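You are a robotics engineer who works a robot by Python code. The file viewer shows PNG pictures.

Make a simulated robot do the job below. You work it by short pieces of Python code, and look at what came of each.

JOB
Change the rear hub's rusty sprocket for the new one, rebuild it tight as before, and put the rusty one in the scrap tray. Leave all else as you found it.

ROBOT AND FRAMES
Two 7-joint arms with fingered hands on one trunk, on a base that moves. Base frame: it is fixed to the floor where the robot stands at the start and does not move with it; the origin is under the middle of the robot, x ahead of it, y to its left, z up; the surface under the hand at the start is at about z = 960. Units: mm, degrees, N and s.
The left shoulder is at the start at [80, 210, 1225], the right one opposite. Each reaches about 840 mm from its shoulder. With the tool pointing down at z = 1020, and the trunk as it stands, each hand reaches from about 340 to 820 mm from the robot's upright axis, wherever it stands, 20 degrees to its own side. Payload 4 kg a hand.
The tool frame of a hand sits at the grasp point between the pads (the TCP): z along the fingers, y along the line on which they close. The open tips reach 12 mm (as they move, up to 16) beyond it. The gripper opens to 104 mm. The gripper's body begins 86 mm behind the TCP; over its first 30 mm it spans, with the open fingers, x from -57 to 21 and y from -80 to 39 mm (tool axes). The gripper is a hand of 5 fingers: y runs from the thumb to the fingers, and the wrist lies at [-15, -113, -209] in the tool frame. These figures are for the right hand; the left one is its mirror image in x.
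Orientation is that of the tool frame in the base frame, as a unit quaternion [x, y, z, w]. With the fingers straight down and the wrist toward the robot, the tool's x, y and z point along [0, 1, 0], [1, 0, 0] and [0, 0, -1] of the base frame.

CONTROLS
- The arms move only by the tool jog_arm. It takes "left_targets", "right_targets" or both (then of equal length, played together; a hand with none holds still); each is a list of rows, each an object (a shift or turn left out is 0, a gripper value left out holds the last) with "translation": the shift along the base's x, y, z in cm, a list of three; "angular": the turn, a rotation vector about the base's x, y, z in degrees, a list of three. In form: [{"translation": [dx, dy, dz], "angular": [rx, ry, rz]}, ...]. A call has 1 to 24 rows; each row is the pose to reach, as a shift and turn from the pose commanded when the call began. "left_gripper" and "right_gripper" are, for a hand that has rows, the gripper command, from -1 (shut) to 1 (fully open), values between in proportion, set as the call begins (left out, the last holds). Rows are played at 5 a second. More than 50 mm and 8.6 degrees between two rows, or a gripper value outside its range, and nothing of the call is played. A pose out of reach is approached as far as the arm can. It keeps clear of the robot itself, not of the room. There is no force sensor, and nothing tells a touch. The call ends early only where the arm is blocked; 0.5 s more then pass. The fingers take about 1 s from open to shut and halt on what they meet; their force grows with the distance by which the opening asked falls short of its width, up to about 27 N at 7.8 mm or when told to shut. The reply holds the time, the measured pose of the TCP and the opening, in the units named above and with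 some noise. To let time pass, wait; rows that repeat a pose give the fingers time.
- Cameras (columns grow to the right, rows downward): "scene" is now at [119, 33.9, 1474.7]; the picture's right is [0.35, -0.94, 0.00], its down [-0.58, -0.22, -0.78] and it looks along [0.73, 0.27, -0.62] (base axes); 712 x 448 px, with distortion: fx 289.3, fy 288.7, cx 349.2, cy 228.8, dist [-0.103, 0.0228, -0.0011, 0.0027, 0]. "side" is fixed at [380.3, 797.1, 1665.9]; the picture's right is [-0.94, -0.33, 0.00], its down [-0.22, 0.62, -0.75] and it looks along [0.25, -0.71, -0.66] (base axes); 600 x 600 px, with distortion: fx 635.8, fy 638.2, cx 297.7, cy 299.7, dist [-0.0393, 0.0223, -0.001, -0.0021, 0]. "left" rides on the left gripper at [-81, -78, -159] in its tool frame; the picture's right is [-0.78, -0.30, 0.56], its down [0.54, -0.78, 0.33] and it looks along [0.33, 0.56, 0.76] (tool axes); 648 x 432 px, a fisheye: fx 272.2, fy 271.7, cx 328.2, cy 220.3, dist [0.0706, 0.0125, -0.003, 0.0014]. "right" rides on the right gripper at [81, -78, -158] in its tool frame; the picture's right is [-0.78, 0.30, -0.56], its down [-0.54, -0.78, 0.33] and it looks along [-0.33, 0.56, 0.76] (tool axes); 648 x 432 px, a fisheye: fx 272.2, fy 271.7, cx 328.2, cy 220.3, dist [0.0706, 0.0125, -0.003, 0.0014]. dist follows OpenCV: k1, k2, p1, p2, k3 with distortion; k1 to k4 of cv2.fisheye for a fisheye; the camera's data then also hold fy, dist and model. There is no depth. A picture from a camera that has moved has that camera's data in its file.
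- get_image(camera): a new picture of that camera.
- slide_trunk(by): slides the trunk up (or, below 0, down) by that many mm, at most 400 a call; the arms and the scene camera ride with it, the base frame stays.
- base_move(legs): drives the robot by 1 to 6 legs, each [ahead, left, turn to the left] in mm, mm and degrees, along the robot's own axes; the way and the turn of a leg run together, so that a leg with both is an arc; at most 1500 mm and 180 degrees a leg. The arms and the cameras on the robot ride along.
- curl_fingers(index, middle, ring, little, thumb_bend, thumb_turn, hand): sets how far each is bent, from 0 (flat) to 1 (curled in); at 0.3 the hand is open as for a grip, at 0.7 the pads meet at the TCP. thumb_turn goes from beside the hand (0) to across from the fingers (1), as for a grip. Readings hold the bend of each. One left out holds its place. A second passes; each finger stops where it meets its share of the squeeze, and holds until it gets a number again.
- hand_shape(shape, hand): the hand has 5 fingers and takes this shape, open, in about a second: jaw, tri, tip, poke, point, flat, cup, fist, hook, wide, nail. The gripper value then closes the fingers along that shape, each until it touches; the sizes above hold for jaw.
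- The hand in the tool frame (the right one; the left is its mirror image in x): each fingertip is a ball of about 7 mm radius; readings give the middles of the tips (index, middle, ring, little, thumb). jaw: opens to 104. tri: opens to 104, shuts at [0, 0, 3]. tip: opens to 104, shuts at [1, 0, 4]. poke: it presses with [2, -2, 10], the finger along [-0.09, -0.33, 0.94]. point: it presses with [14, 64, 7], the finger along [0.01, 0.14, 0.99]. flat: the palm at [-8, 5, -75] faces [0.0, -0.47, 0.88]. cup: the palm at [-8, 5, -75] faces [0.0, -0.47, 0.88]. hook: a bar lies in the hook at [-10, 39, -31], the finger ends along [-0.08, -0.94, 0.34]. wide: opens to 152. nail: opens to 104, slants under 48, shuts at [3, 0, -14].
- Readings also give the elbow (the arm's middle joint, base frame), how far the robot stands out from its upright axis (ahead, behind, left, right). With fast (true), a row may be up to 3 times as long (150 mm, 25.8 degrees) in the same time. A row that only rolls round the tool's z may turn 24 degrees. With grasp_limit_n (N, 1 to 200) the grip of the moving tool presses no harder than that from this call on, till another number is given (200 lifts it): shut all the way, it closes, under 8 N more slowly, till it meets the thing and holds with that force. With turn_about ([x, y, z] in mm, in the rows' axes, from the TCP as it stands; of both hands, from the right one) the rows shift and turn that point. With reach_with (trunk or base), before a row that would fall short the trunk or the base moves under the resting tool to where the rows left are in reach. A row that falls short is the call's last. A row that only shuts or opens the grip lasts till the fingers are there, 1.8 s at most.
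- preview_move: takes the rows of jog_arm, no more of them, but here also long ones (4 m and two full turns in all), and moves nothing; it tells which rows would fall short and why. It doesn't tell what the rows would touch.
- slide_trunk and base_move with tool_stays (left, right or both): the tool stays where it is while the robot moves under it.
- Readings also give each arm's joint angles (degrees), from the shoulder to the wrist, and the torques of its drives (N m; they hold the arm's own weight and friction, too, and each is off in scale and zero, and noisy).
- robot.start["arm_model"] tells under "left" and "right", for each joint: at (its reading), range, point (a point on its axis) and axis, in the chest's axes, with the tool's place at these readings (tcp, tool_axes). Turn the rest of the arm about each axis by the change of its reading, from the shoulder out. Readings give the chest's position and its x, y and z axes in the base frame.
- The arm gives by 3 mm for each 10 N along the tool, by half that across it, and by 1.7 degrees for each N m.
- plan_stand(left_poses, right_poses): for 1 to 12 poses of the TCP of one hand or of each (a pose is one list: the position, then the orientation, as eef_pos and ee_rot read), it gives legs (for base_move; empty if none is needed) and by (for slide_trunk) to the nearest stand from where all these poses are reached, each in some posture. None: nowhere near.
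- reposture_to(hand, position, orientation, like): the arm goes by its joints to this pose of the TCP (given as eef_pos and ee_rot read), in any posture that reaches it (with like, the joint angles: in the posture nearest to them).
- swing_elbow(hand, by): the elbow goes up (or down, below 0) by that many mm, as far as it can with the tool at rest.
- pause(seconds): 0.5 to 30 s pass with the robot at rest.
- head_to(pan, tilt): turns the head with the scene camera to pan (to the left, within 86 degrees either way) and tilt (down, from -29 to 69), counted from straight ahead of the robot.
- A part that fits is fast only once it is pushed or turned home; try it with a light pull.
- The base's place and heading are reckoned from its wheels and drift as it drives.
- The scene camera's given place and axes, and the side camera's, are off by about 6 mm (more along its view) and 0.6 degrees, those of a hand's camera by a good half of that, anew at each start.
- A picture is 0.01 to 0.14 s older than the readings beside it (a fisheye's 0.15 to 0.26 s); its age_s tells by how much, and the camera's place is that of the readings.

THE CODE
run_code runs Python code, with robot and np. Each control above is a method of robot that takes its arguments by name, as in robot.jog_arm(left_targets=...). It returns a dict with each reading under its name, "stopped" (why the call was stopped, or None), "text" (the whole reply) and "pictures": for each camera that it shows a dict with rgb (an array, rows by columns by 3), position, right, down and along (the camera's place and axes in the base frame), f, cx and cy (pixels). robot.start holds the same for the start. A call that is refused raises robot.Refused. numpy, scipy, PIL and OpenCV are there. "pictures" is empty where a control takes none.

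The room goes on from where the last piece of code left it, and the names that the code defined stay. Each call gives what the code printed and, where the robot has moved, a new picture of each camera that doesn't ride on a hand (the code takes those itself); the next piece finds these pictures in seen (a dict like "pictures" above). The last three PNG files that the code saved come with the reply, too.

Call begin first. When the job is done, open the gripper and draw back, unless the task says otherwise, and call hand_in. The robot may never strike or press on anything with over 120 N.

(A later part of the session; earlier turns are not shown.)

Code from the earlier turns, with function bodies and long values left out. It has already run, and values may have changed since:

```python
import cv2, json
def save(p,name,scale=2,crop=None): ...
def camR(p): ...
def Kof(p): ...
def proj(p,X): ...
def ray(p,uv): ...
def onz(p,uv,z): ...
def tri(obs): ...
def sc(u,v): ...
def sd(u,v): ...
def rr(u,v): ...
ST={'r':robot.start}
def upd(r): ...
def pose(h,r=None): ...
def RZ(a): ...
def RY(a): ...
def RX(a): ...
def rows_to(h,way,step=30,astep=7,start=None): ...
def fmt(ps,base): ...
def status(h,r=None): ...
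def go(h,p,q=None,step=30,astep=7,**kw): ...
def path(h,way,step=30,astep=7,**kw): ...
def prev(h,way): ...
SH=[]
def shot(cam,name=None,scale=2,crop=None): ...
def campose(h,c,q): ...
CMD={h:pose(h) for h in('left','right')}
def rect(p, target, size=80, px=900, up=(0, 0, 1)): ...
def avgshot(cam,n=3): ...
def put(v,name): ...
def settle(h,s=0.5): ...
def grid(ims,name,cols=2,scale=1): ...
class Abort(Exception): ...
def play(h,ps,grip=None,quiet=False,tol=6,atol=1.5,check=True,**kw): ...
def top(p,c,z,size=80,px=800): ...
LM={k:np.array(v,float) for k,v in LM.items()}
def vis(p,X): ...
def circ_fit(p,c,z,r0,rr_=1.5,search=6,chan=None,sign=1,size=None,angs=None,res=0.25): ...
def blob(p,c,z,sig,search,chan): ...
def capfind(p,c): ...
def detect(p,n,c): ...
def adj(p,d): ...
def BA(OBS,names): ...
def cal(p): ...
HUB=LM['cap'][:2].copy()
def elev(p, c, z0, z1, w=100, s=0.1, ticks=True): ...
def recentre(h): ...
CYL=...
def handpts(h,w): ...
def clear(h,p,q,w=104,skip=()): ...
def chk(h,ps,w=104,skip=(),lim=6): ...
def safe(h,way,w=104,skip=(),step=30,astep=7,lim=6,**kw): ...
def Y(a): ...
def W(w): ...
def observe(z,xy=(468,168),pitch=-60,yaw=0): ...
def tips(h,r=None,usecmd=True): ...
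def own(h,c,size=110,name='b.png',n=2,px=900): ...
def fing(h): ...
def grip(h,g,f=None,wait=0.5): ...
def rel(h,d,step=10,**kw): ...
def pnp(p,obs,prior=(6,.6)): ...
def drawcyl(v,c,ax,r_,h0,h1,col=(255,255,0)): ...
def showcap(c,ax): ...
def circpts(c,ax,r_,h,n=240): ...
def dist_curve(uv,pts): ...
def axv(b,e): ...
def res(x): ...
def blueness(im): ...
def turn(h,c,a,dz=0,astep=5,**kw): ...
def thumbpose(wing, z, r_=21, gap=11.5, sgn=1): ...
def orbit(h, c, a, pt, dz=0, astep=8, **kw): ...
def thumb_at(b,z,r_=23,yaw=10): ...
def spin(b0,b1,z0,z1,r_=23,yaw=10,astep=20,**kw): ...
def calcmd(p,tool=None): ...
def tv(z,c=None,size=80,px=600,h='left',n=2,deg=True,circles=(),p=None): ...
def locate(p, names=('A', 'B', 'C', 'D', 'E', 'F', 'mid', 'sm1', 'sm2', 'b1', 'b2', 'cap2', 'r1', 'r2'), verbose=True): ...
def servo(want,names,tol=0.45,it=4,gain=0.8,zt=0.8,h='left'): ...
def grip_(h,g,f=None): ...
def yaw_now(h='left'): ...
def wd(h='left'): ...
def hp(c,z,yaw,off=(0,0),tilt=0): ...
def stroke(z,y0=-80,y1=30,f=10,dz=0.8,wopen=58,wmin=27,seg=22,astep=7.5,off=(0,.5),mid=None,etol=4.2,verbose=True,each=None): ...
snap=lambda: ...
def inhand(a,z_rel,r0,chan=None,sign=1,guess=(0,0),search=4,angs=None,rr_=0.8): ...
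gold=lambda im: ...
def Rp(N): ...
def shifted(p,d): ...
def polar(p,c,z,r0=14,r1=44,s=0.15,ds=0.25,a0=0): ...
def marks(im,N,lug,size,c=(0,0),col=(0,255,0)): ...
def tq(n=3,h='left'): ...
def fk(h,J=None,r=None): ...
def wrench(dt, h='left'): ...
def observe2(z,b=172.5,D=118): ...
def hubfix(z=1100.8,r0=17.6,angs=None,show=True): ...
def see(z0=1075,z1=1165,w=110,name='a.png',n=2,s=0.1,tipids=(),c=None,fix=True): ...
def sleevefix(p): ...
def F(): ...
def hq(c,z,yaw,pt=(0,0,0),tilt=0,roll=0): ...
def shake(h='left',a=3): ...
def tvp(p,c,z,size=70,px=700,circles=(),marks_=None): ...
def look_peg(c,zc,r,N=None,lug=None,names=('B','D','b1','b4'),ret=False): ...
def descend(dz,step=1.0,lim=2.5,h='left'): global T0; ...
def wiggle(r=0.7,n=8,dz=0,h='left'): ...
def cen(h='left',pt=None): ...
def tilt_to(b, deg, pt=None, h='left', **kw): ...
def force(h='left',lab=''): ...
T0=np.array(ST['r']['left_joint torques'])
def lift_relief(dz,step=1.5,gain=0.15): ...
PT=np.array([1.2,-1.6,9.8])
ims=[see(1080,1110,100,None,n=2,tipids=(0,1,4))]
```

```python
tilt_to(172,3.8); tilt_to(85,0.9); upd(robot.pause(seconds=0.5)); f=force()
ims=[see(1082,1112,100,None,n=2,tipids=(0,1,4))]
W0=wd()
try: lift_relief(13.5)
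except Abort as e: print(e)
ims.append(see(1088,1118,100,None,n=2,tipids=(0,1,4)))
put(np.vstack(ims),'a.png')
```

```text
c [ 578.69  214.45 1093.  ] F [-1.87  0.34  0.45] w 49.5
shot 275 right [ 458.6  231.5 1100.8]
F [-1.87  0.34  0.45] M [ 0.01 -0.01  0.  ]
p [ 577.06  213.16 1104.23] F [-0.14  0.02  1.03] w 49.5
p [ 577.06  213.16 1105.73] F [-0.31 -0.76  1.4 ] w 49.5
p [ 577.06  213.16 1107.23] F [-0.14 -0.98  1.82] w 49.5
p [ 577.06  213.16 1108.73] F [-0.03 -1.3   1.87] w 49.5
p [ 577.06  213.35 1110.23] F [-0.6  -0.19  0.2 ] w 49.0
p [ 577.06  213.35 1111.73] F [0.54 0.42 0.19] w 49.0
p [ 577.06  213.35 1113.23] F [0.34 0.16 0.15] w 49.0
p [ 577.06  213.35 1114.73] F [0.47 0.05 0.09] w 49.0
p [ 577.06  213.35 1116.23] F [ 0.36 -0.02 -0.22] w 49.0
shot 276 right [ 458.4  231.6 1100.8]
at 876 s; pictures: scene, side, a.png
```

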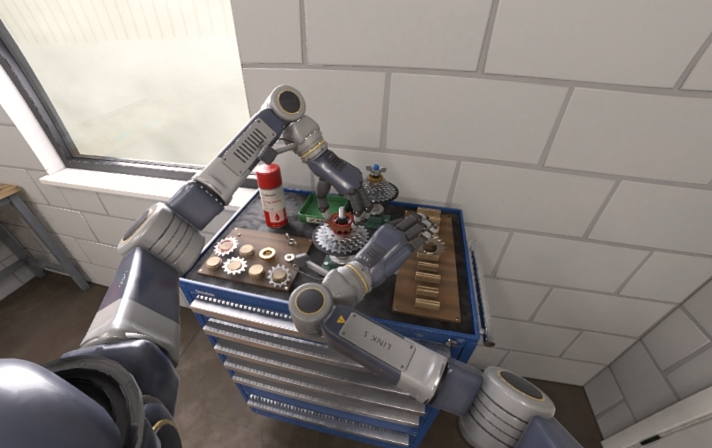

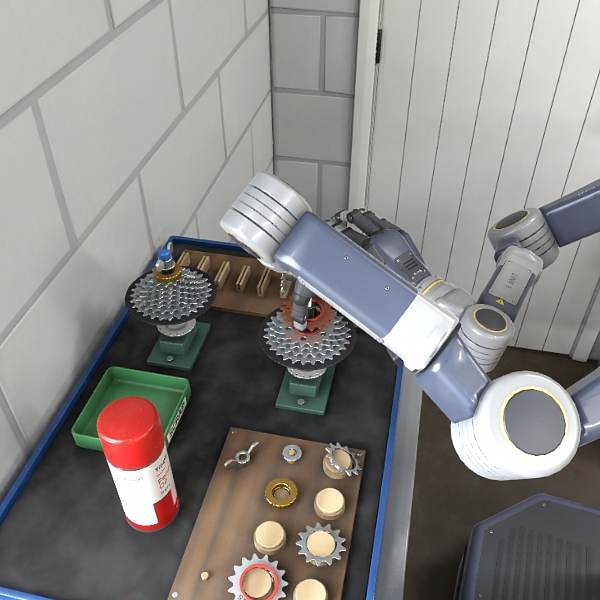

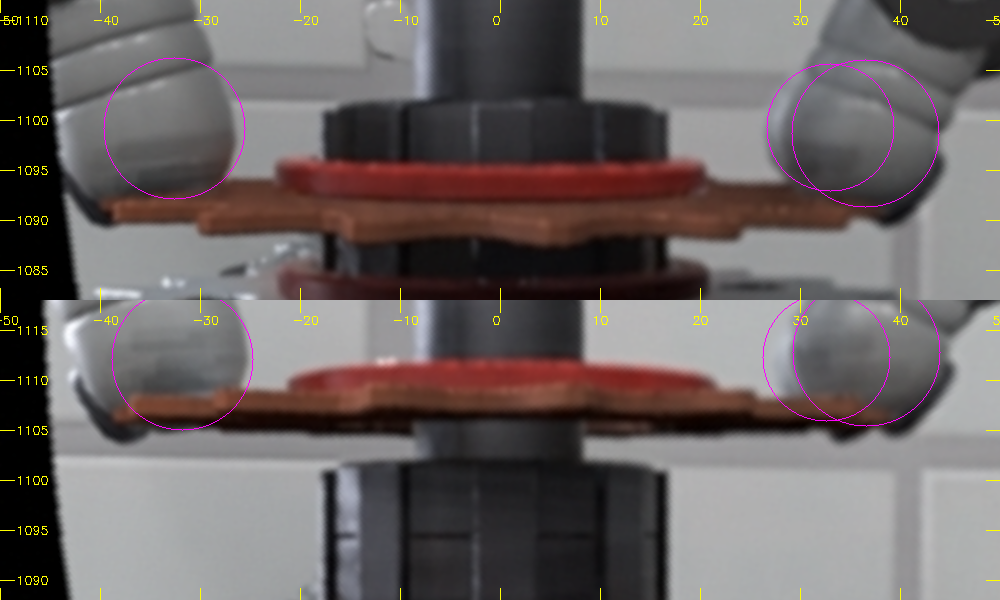

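```python
def hc(c,z,dyaw=0,q0=None,pt=None):
    q=RZ(dyaw)*(q0 or CMD['left'][1]); return np.r_[c[0],c[1],z]-q.apply(PT if pt is None else pt),q
Q4=CMD['left'][1]; MID=LM['mid']
go('left',*hc(HUB,1156,0,Q4),step=6,quiet=True); fing('left')
safe('left',[hc((555,310),1156,25,Q4),hc(MID,1100,48,Q4),hc(MID,1030,48,Q4),hc(MID,992,48,Q4)],w=50,skip=['hub2','pegmid','ring'],step=10,astep=2.5,lim=2); fing('left')
upd(robot.pause(seconds=0.5)); p=shot('left','b.png',2)
upd(robot.pause(seconds=0.5)); a=avgshot('left',3); q_,t=locate(a,('B','D','b1','b4','b2'))
zz=992+t[2]-CMD['left'][0][2]+1
put(np.hstack([tvp(q_,MID,zz,size=90,circles=(17.5,37.3)),tvp(q_,MID,983,size=90,circles=(10,20.2))]),'a.png')
```

```text
w 49.0 tips [[-9.2, 32.5, 4.7], [8.0, 34.5, 4.0], [26.1, -4.0, -64.8], [37.7, -5.6, -70.7], [0.5, -32.6, 3.8]] bend [0.51, 0.48, 1.0, 1.0, 0.51, 1.0] tq [0.27, 22.43, 5.53, 3.06, 1.0, 0.52, 0.0]
left t 886.4 pos [ 545.6  399.2 1001.7] err [-0.02 -1.26 -0.03] aerr [-0.12  0.12 -0.07] w 49.0 J [66.7, 72.3, -63.6, 70.4, 89.7, -79.1, -49.2] stopped None
w 49.0 tips [[-9.2, 32.5, 4.7], [8.0, 34.5, 4.0], [26.1, -4.0, -64.8], [37.7, -5.6, -70.7], [0.5, -32.6, 3.8]] bend [0.51, 0.48, 1.0, 1.0, 0.51, 1.0] tq [-0.03, 20.78, 7.46, 4.07, 0.87, 0.79, -0.03]
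shot 277 left [ 423.   392.9 1153.4]
shot 278 left [ 423.   392.9 1153.4]
tcp [ 545.41  399.69 1001.12] minus cmd [-0.21 -0.77 -0.61] rot [-0.07  0.08  0.1 ] {'B': np.float64(0.3), 'b1': np.float64(0.4), 'b2': np.float64(5.3)}
at 887 s; pictures: scene, side, b.png, a.png
```

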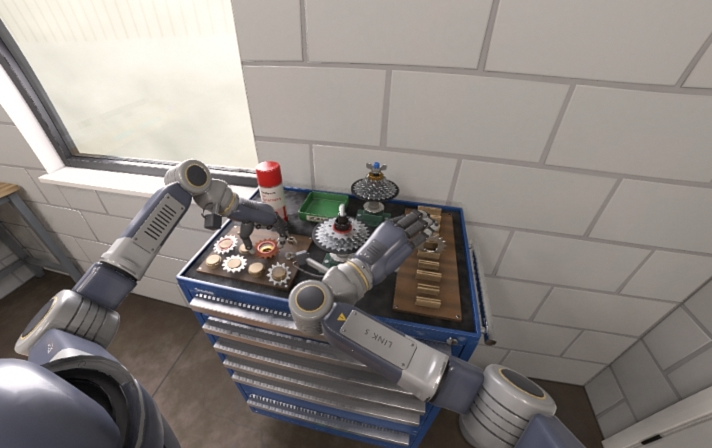

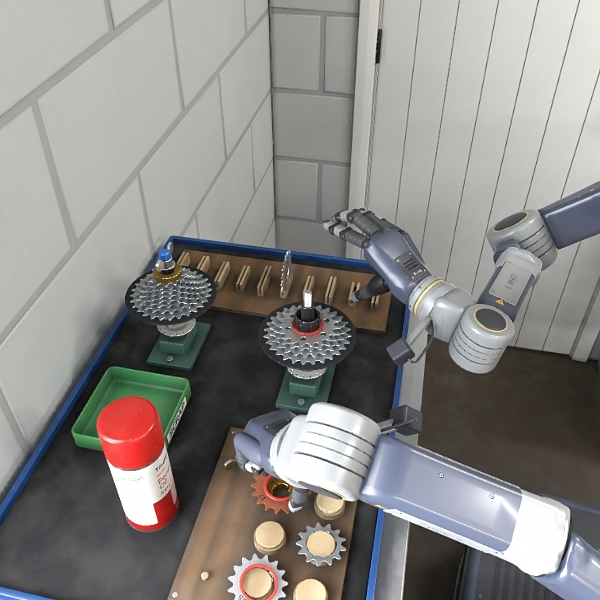

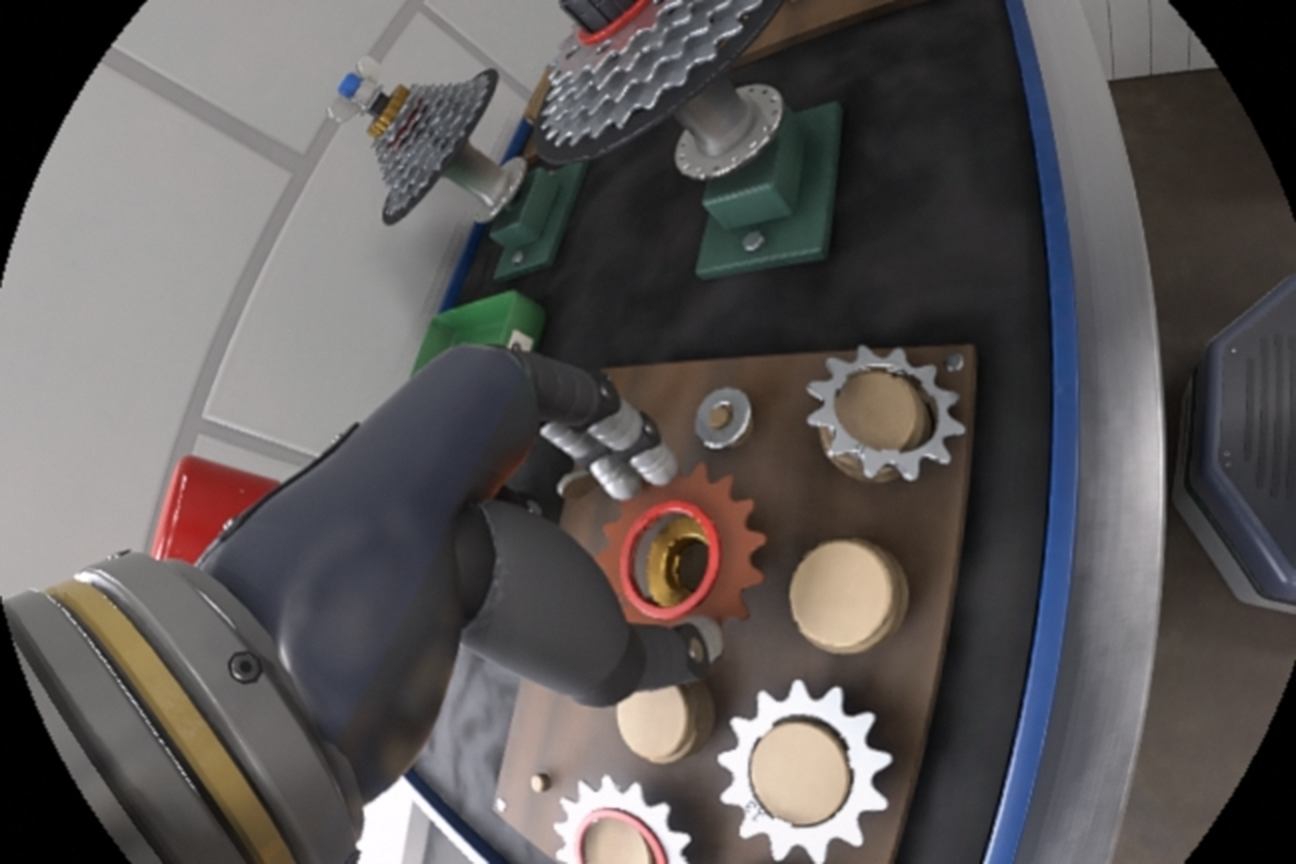

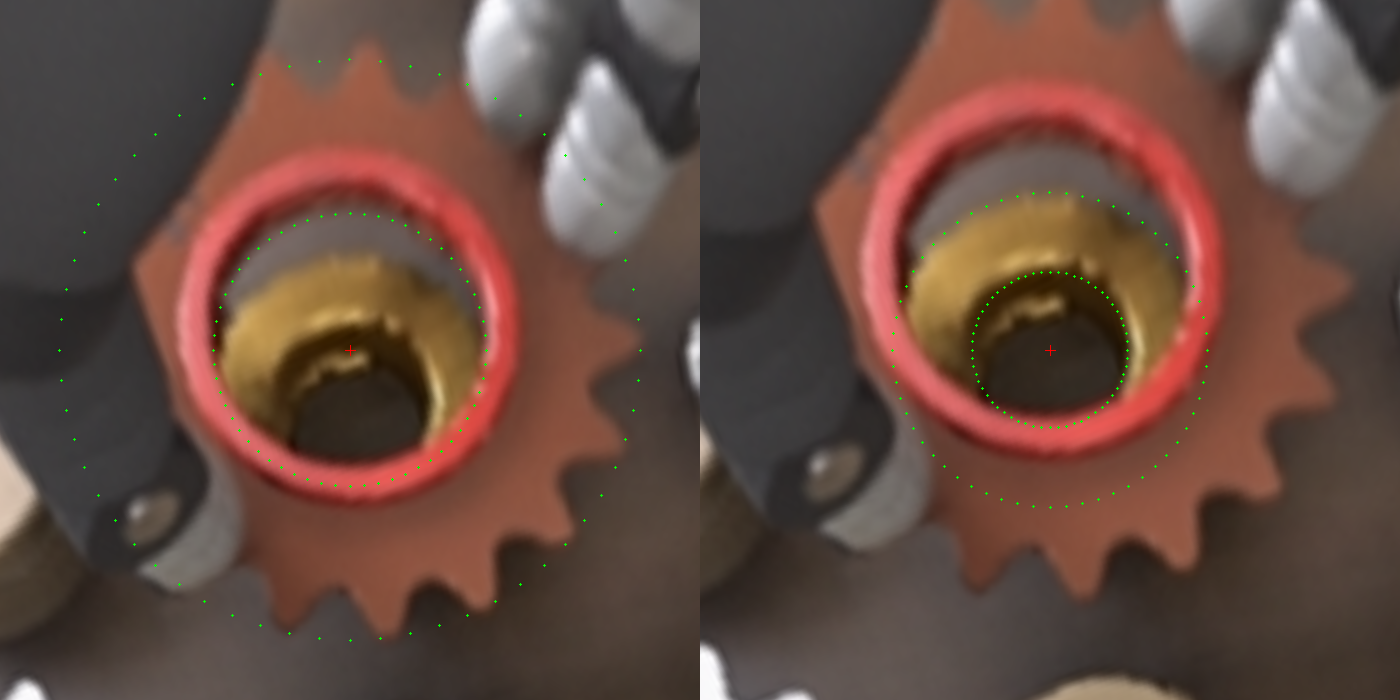

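```python
rel('left',[-1.2,0,-4.5],step=1.5,quiet=True); upd(robot.pause(seconds=0.5)); T0=np.array(ST['r']['left_joint torques'])
hit=descend(6.4,0.8,2.0); print(cen()); S4PICK=CMD['left']
if hit:
    grip('left',-1,5); force()
    grip('left',W(64),4); force()
    rel('left',[0,0,30],step=5,quiet=True); upd(robot.pause(seconds=0.5))
a=avgshot('left',3); q_,t=locate(a,('B','D','b1','b4'))
put(np.hstack([tvp(q_,MID,985.1,size=90,circles=(17.5,37.3)),tvp(q_,MID,988.3,size=90,circles=(17.6,21.5))]),'a.png')
CYL['rusty']=(MID[0],MID[1],38,989)
```

```text
z 996.4 F [-0.01  0.15 -0.39] w 49.0
z 995.6 F [-0.13 -0.05 -0.15] w 49.0
z 994.8 F [-0.03 -0.09 -0.02] w 49.0
z 994.0 F [ 0.27 -0.16 -0.41] w 49.0
z 993.2 F [-0.11 -0.16 -0.3 ] w 49.0
z 992.4 F [ 0.75  1.   -4.19] w 49.0
[544.74 402.75 982.7 ]
w 52.6 tips [[-9.2, 32.5, 4.7], [9.9, 34.8, 4.3], [26.1, -4.0, -64.8], [37.7, -5.6, -70.7], [0.3, -33.7, 2.6]] bend [0.51, 0.48, 1.0, 1.0, 0.5, 1.0] tq [0.42, 19.29, 6.43, 3.96, 0.53, 0.73, -0.03]
 c [544.74 402.75 982.7 ] F [ 0.68  0.38 -3.7 ] w 52.1
w 65.0 tips [[-7.6, 39.3, 4.4], [8.2, 39.2, 4.2], [24.9, -7.6, -55.4], [36.5, -8.4, -62.1], [0.0, -40.3, 3.1]] bend [0.45, 0.45, 0.95, 0.96, 0.45, 0.99] tq [0.15, 20.2, 7.11, 4.4, 0.79, 0.79, 0.0]
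 c [544.74 402.75 982.7 ] F [-0.07 -0.36 -0.76] w 64.9
shot 279 left [ 421.9  393.9 1173.9]
tcp [ 543.95  400.62 1022.32] minus cmd [-0.47  0.15 -0.12] rot [-0.07  0.14  0.16] {'B': np.float64(0.1), 'b1': np.float64(0.1)}
at 901 s; pictures: scene, side, a.png
```

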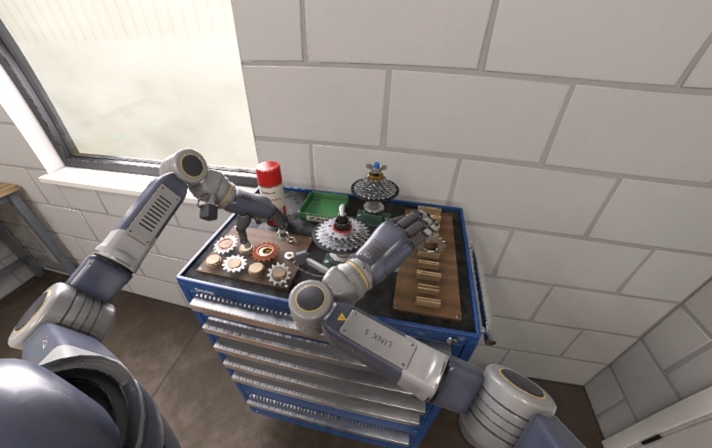

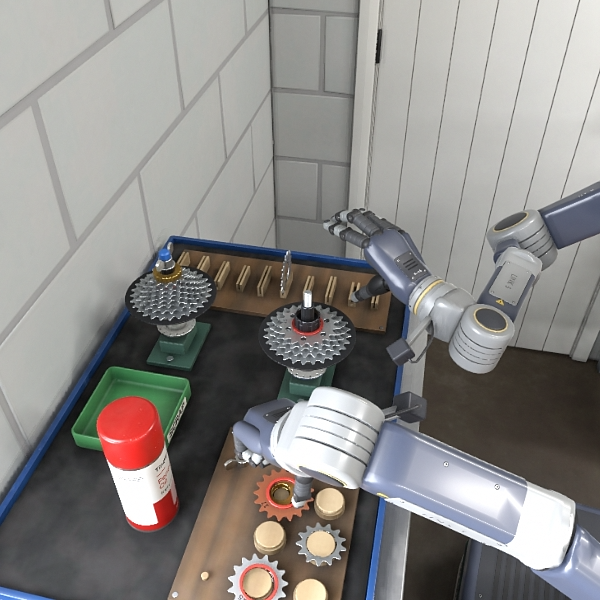

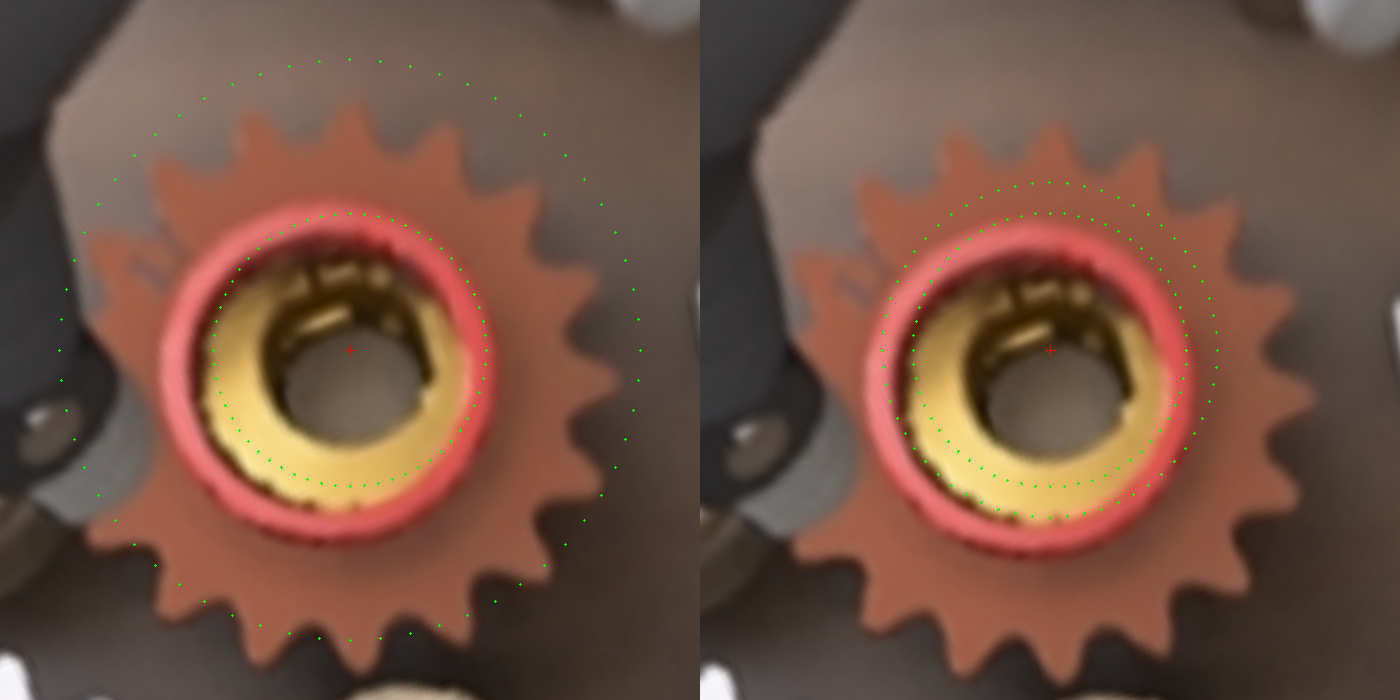

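```python
def lookat_left(cpos,yaw,tilt=0,roll=0,**kw):
    q=Y(yaw)*RX(tilt)*RY(roll); return campose('left',cpos,q),q
# a close, steep view of the freehub
p,q=lookat_left((HUB[0]-45,HUB[1]+15,1235),-45,20,-30); print(p, q.apply([0,0,1]), q.apply([0.33,0.56,0.76]))
for yaw,tl,rl in [(-45,0,0),(-45,-20,0),(-45,20,0),(-45,0,20),(-45,0,-20)]:
    q=Y(yaw)*RX(tl)*RY(rl); print(yaw,tl,rl,q.apply([0.33,0.56,0.76]),q.apply([0,0,1]))
```

```text
[ 535.08  214.1  1040.87] [-0.56 -0.14 -0.81] [ 0.11 -0.24 -0.97]
-45 0 0 [ 0.63 -0.16 -0.76] [ 0.  0. -1.]
-45 -20 0 [ 0.79 -0.32 -0.52] [ 0.24 -0.24 -0.94]
-45 20 0 [ 0.42  0.05 -0.91] [-0.24  0.24 -0.94]
-45 0 20 [ 0.8   0.01 -0.6 ] [ 0.24  0.24 -0.94]
-45 0 -20 [ 0.43 -0.36 -0.83] [-0.24 -0.24 -0.94]
at 901 s; pictures: none, as the robot has not moved
```

```python
grip_('left',W(90),6)
views=[]
safe('left',[hp(MID,1100,-45),hp((545,310),1165,-45),hp(HUB,1165,-30)],w=90,skip=['hub2'],quiet=True)
for yaw in (-10,-100):
    path('left',[hp(HUB,1110,yaw_now()),hp(HUB,1110,(yaw+yaw_now())/2),hp(HUB,1110,yaw)],step=10,quiet=True); upd(robot.pause(seconds=0.5))
    a=avgshot('left',6); p=calcmd(a); X_,r_,s=circ_fit(p,HUB,1101.5,13.5,1.5,3,sign=-1); print(X_[:2]-HUB,r_,s); views.append(p)
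def enh(im,g=2.2): return (255*np.clip(im/255.*1.6,0,1)**(1/1.5)).astype(np.uint8)
put(np.hstack([enh(tvp(p,HUB,1101.5,size=56,circles=())) for p in views]),'a.png')
im=see(1078,1108,50,None,n=6,s=0.05); put(enh(im),'b.png')
```

```text
shot 280 left [ 484.8  149.1 1268.3]
[2.42 2.23] 12.521882411887322 2.3021817207336426
shot 281 left [ 510.4  305.5 1266.1]
[ 2.69 -0.07] 14.99999904125219 2.3102781772613525
shot 282 right [ 458.4  231.5 1100.9]
at 913 s; pictures: scene, side, a.png, b.png
```

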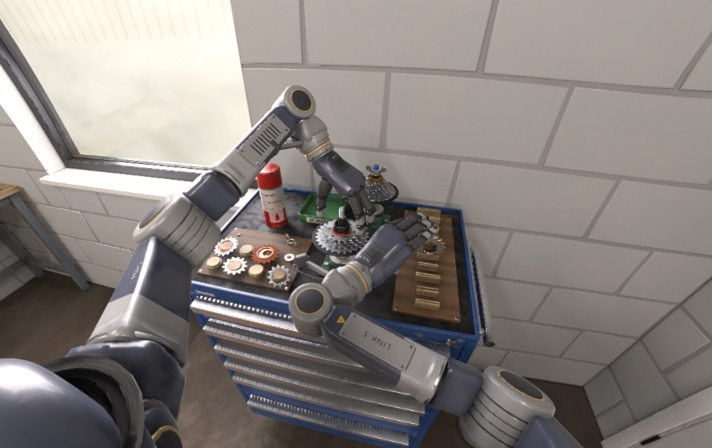

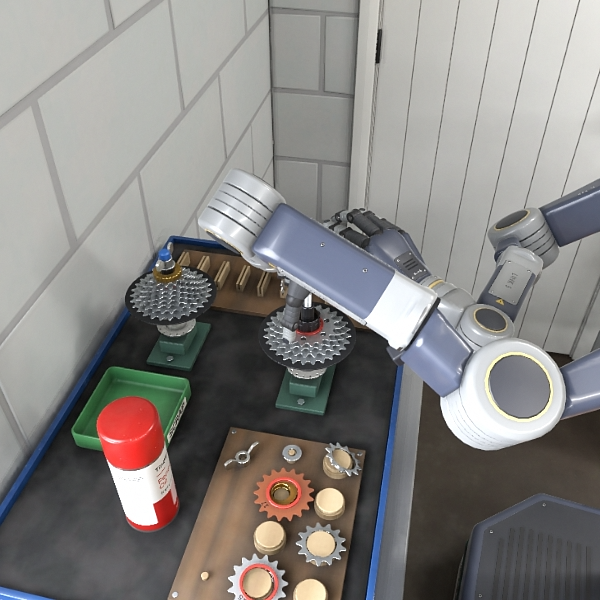

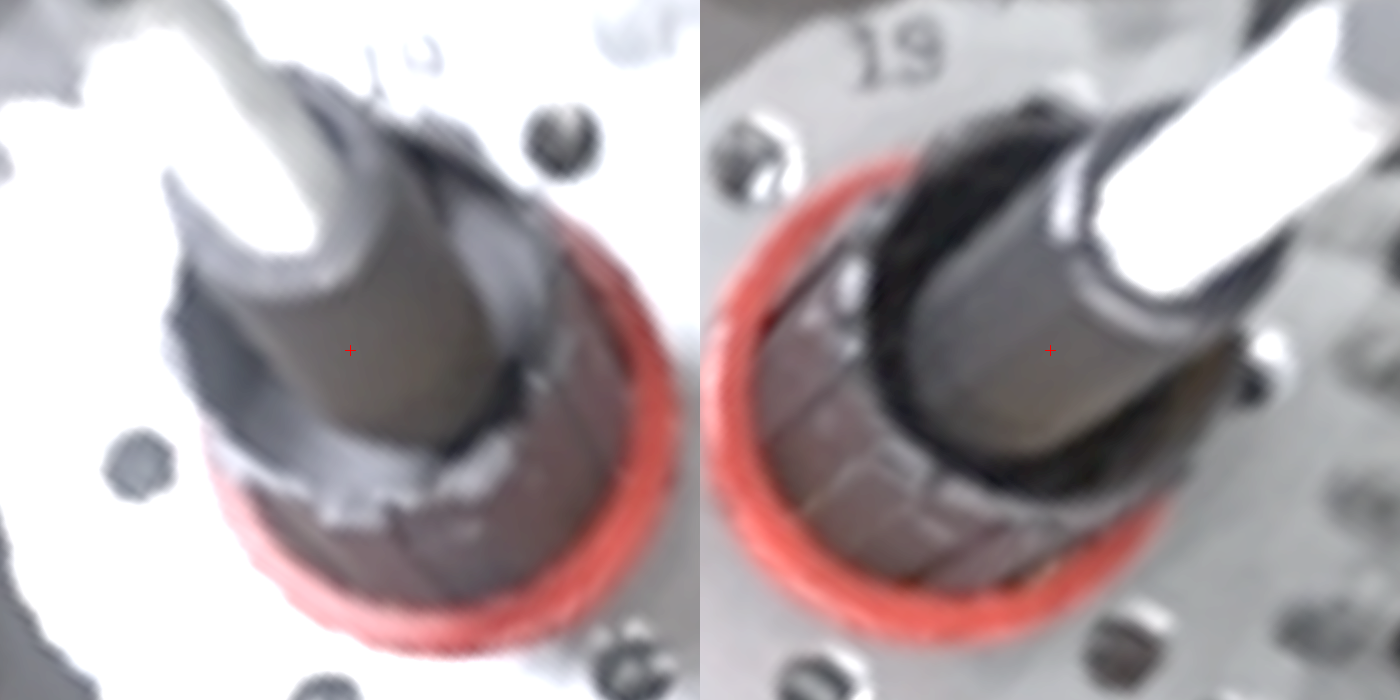

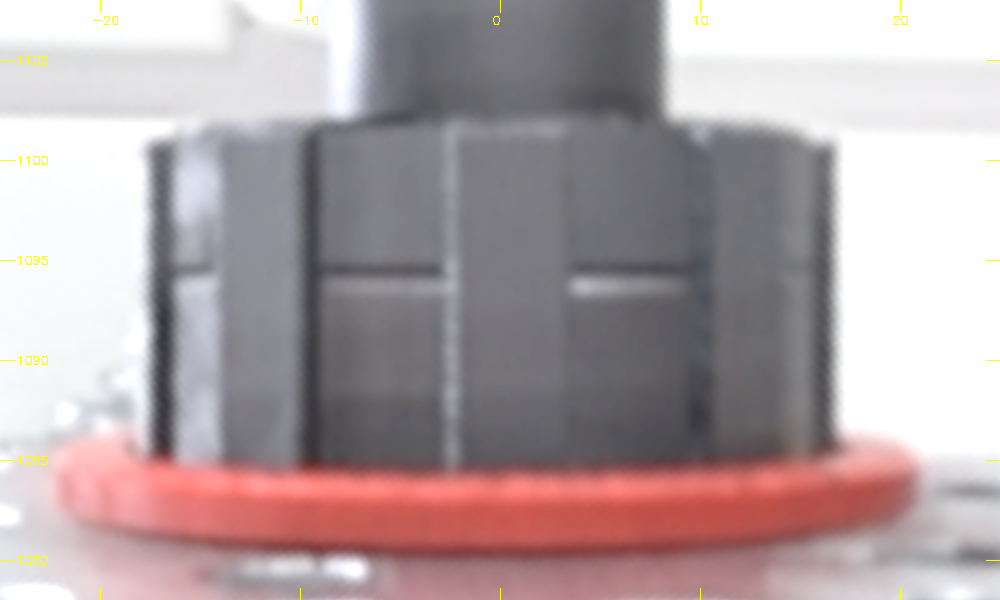

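```python
go('left',*hp(HUB,1170,-100),step=15,quiet=True)
safe('left',[hp((560,340),1180,-50)],w=90,skip=['hub2'],quiet=True)
OBSQ=CMD['right']; print('obs',OBSQ[0],ST['r']['right_joint angles'])
NEW=np.array([684.,28,1007])
p0,q0=CMD['right']
safe('right',[(p0+[-10,-30,50],q0),(np.array([660,20,1130.]),Y(7.5))],quiet=True)
upd(robot.hand_shape(shape='tri',hand='right')); grip_('right',W(44),8)
go('right',np.r_[NEW[:2],1075],Y(7.5),step=10); upd(robot.pause(seconds=0.5))
a=avgshot('right',4); save(a,'a.png',2); put(rect(cal(a),NEW,120,900),'b.png')
```

```text
obs [ 571.36   70.82 1088.55] [-25.2, 58.5, -64.6, 63.6, -48.7, -108.8, 82.0]
right t 924.6 pos [ 684.8   27.6 1078.3] err [ 0.8 -0.4  3.3] aerr [ 0.  -0.   0.2] w 43.1 J [-15.9, 75.2, -17.6, 46.5, 5.8, -84.6, 20.0] stopped None
shot 283 right [ 596.8   98.  1236.3]
at 925 s; pictures: scene, side, a.png, b.png
```

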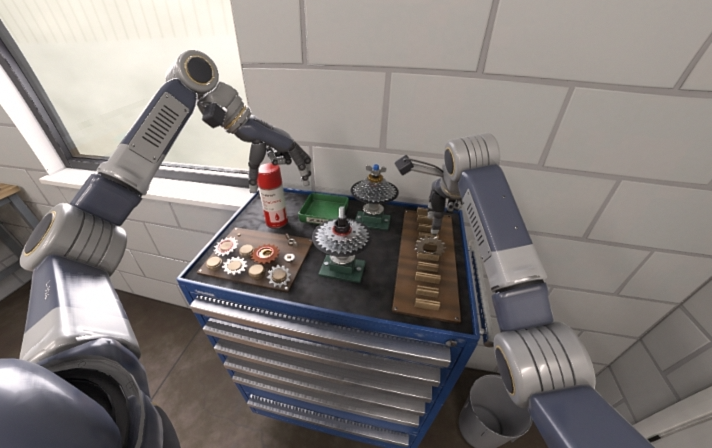

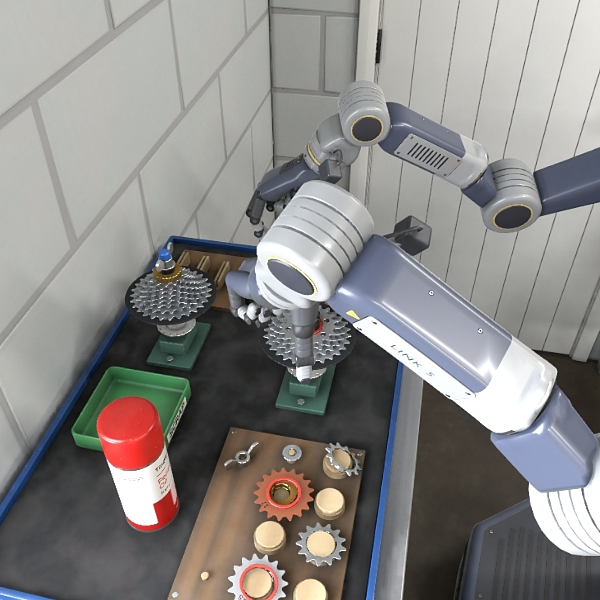

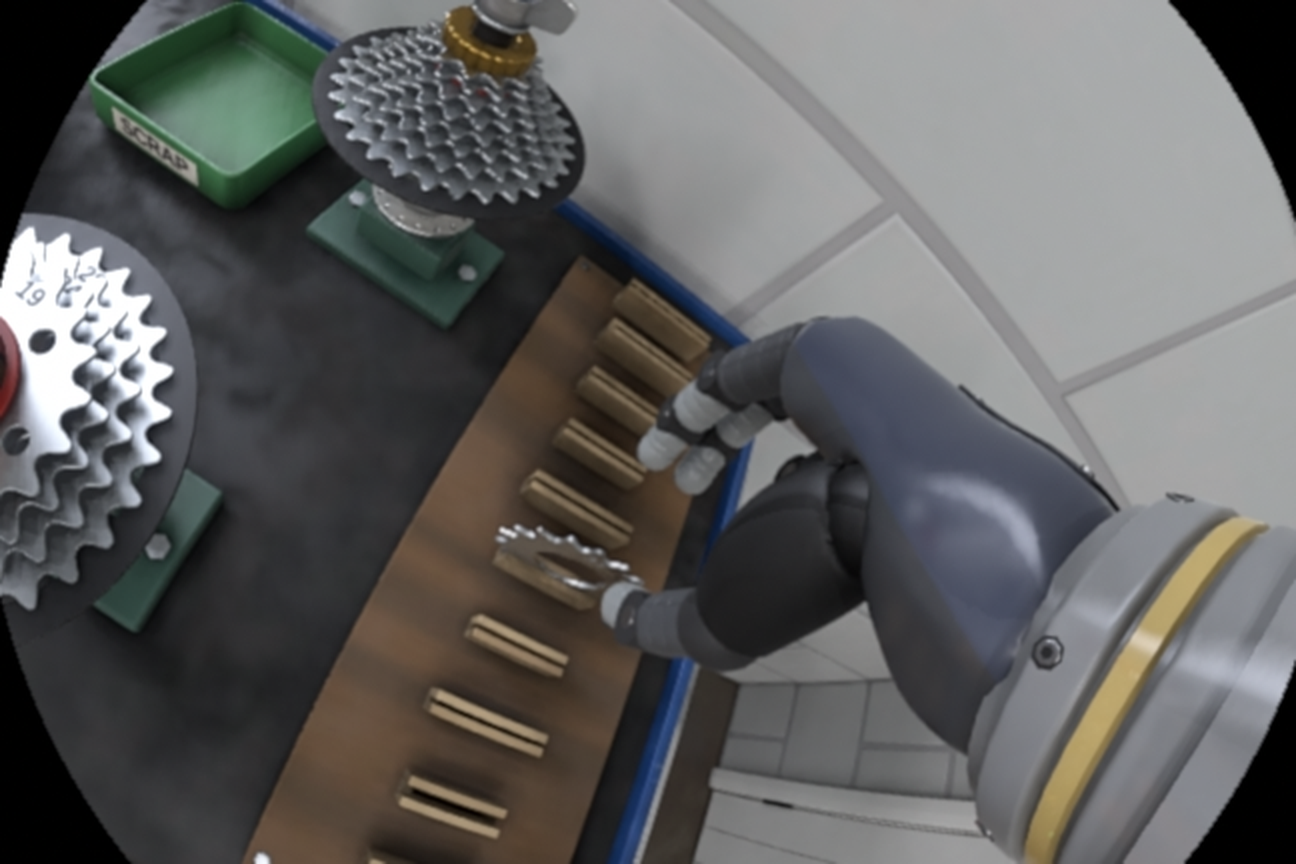

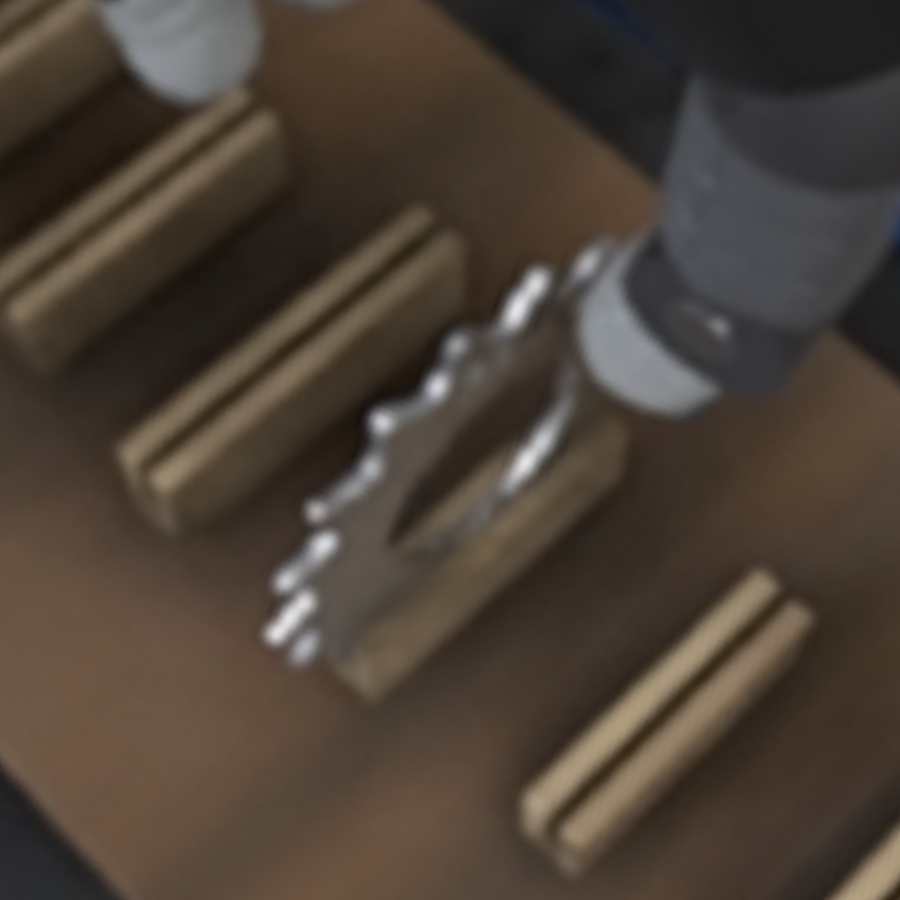

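```python
def ringpts(c,n,r,k=60):
    n=np.array(n,float)/np.linalg.norm(n); u=np.cross(n,[0,0,1]) if abs(n[2])<.9 else np.cross(n,[0,1,0]); u/=np.linalg.norm(u); v=np.cross(n,u); a=np.arange(k)*2*np.pi/k
    return np.array(c)+r*(np.cos(a)[:,None]*u+np.sin(a)[:,None]*v)
def overlay(p,c,n,size=110,px=650,rs=(17.7,37.3),target=None):
    v=rect(p,c if target is None else target,size,px); im=v['rgb'].copy()
    for r_ in rs:
        for uv in proj(v,ringpts(c,n,r_)): cv2.circle(im,tuple(np.round(uv).astype(int)),1,(0,255,0),-1)
    return im
VR=cal(a); VL=cal(avgshot('left',4)); VS=cal(avgshot('side',4))
nn=axv(7.5,0)
put(np.hstack([overlay(VR,NEW,nn),overlay(VL,NEW,nn)]),'a.png')
put(overlay(VS,NEW,nn),'b.png')
print([ (i,s['cam'],np.round(s['position'])) for i,s in enumerate(SH) if s['cam']=='right' and np.linalg.norm(s['position']-NEW)<260][:12])
```

```text
shot 284 left [ 447.1  350.4 1339.8]
shot 285 side [ 380.3  797.1 1665.9]
[(6, 'right', array([ 565.,   18., 1074.])), (283, 'right', array([ 597.,   98., 1236.]))]
at 925 s; pictures: a.png, b.png
```

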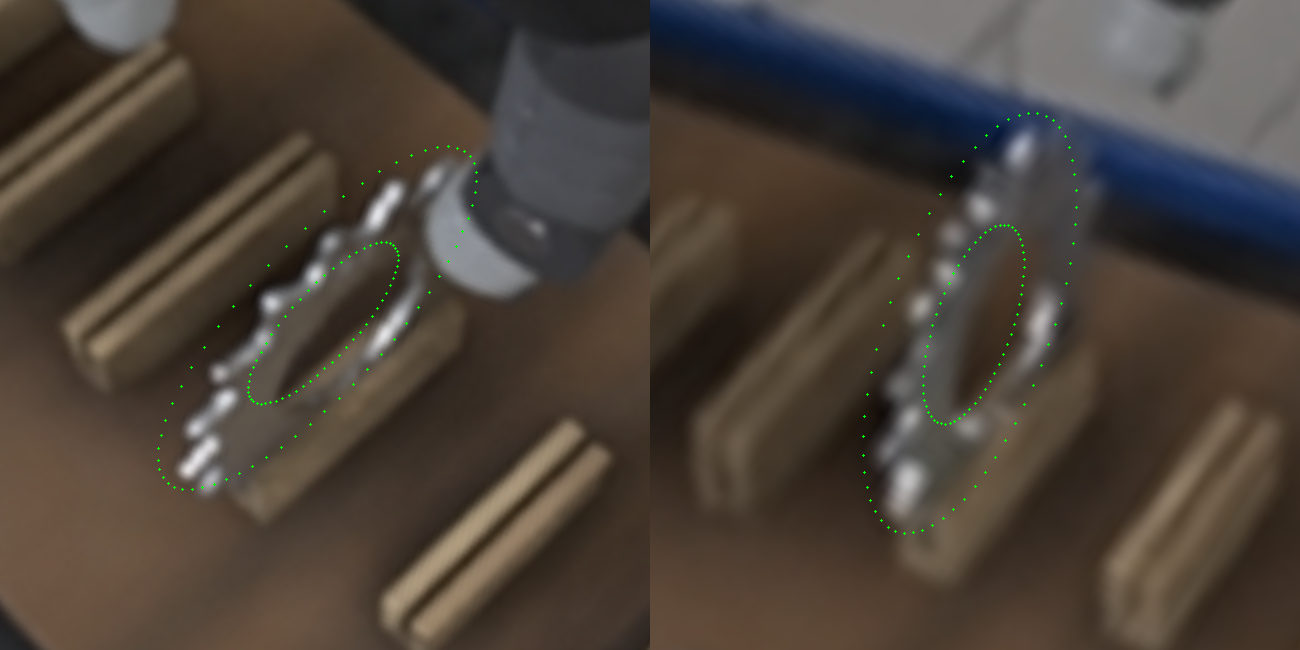

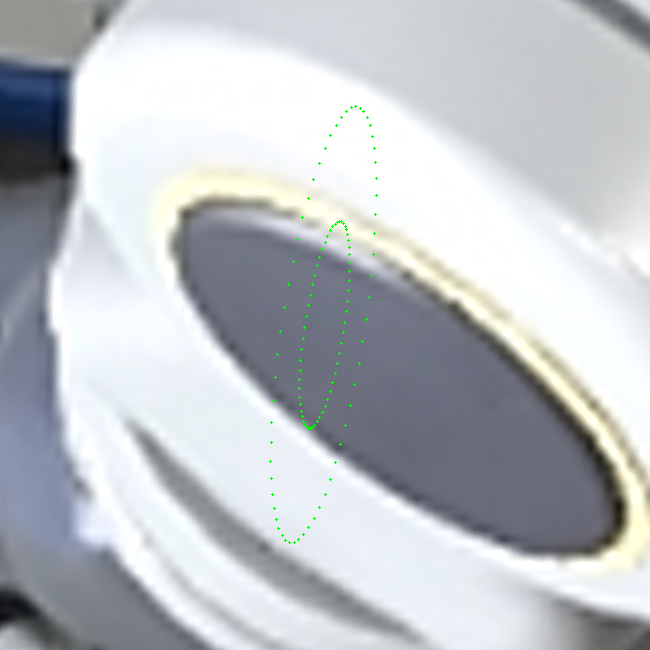

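```python
NEW=np.array([680.0,25.5,1006.5]); nn=axv(7.5,0)+[0,0,0.02]
put(np.vstack([np.hstack([overlay(VR,NEW,nn,100),overlay(VL,NEW,nn,100)]),np.hstack([overlay(cal(SH[6]),NEW,nn,100),overlay(cal(SH[212]),NEW,nn,100)])]),'a.png')
```

```text
at 925 s; pictures: a.png
```

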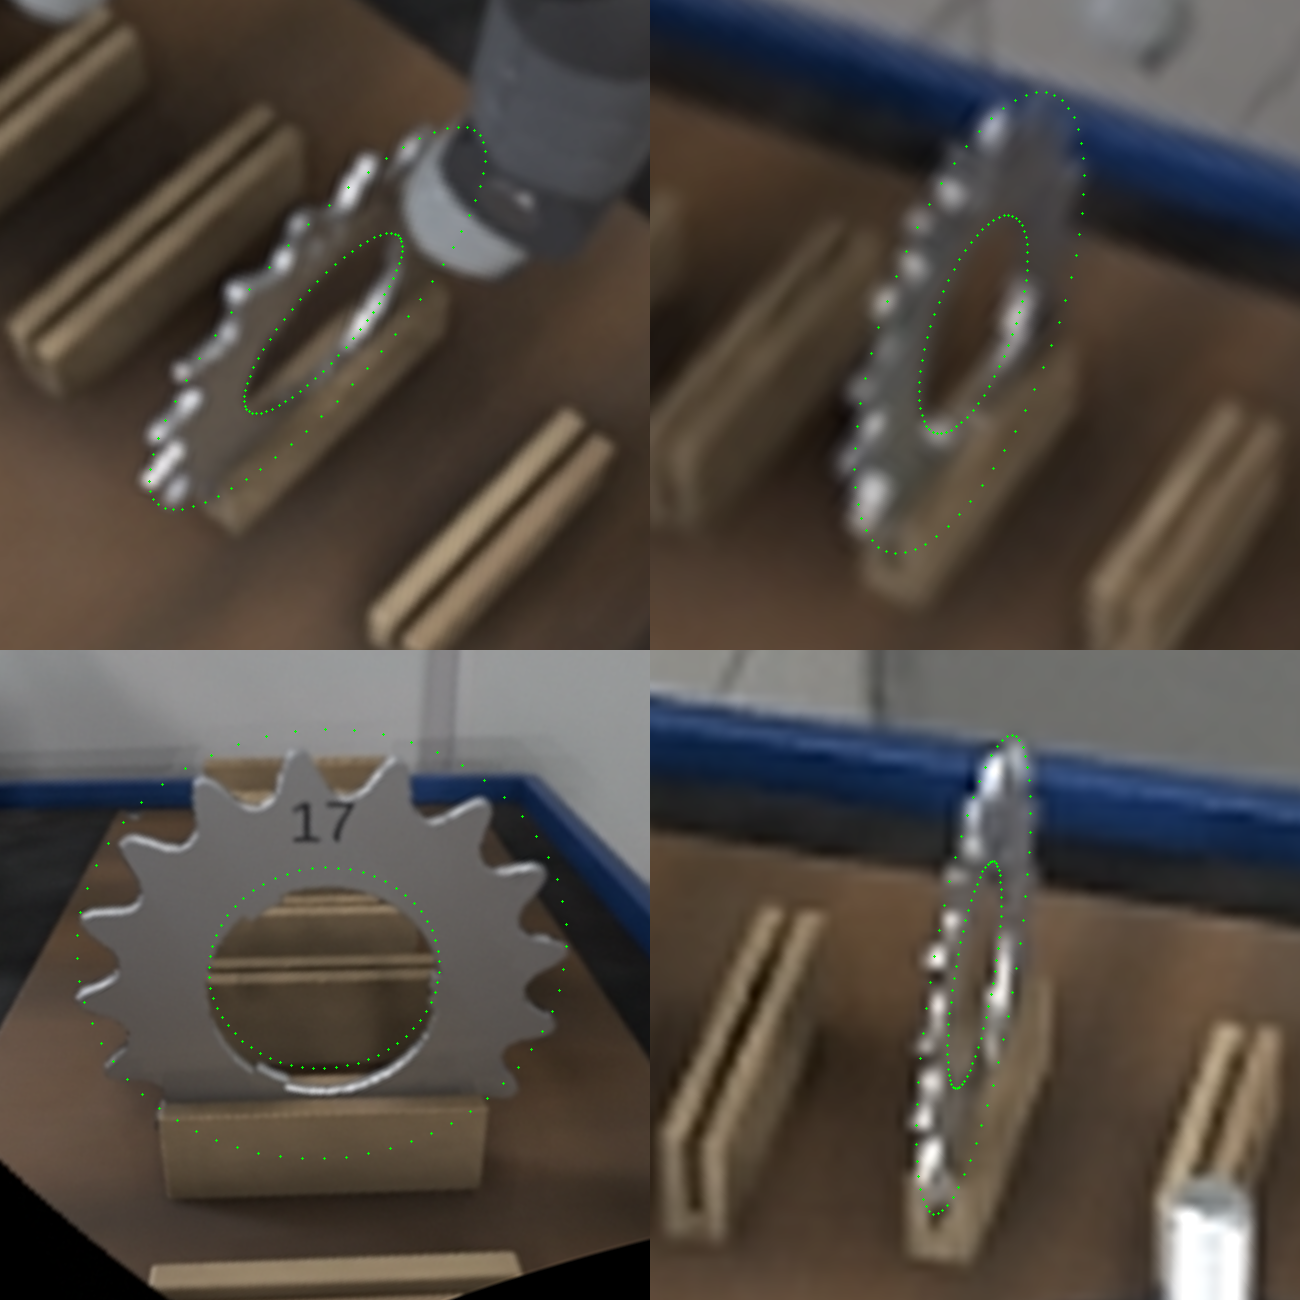

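```python
NEW=np.array([680.3,25.7,1005.3])
grip_('right',W(26),25)
go('right',np.r_[NEW[:2],1060],Y(7.5),step=5,quiet=True); go('right',np.r_[NEW[:2],1033.5],Y(7.5),step=4); upd(robot.pause(seconds=0.5)); fing('right')
a=cal(avgshot('right',3)); b=cal(avgshot('left',3))
put(np.hstack([overlay(a,NEW,nn,110,700,target=NEW+[0,0,15]),overlay(b,NEW,nn,110,700,target=NEW+[0,0,15])]),'a.png')
```

```text
right t 930.1 pos [ 679.7   25.8 1034. ] err [-0.6  0.1  0.5] aerr [0.16 0.01 0.04] w 25.4 J [-15.3, 69.0, -17.9, 49.8, 5.1, -81.8, 20.8] stopped None
w 25.4 tips [[8.6, 20.4, 4.1], [-7.9, 20.0, 3.7], [-24.8, -6.6, -55.7], [-35.8, -7.6, -62.0], [0.8, -21.3, 3.0]] bend [0.6, 0.6, 0.95, 0.96, 0.61, 1.0] tq [-0.51, 15.51, 0.42, 5.83, 0.0, 0.65, 0.11]
shot 286 right [ 592.4   96.4 1193.3]
shot 287 left [ 447.1  350.4 1339.9]
at 931 s; pictures: scene, side, a.png
```

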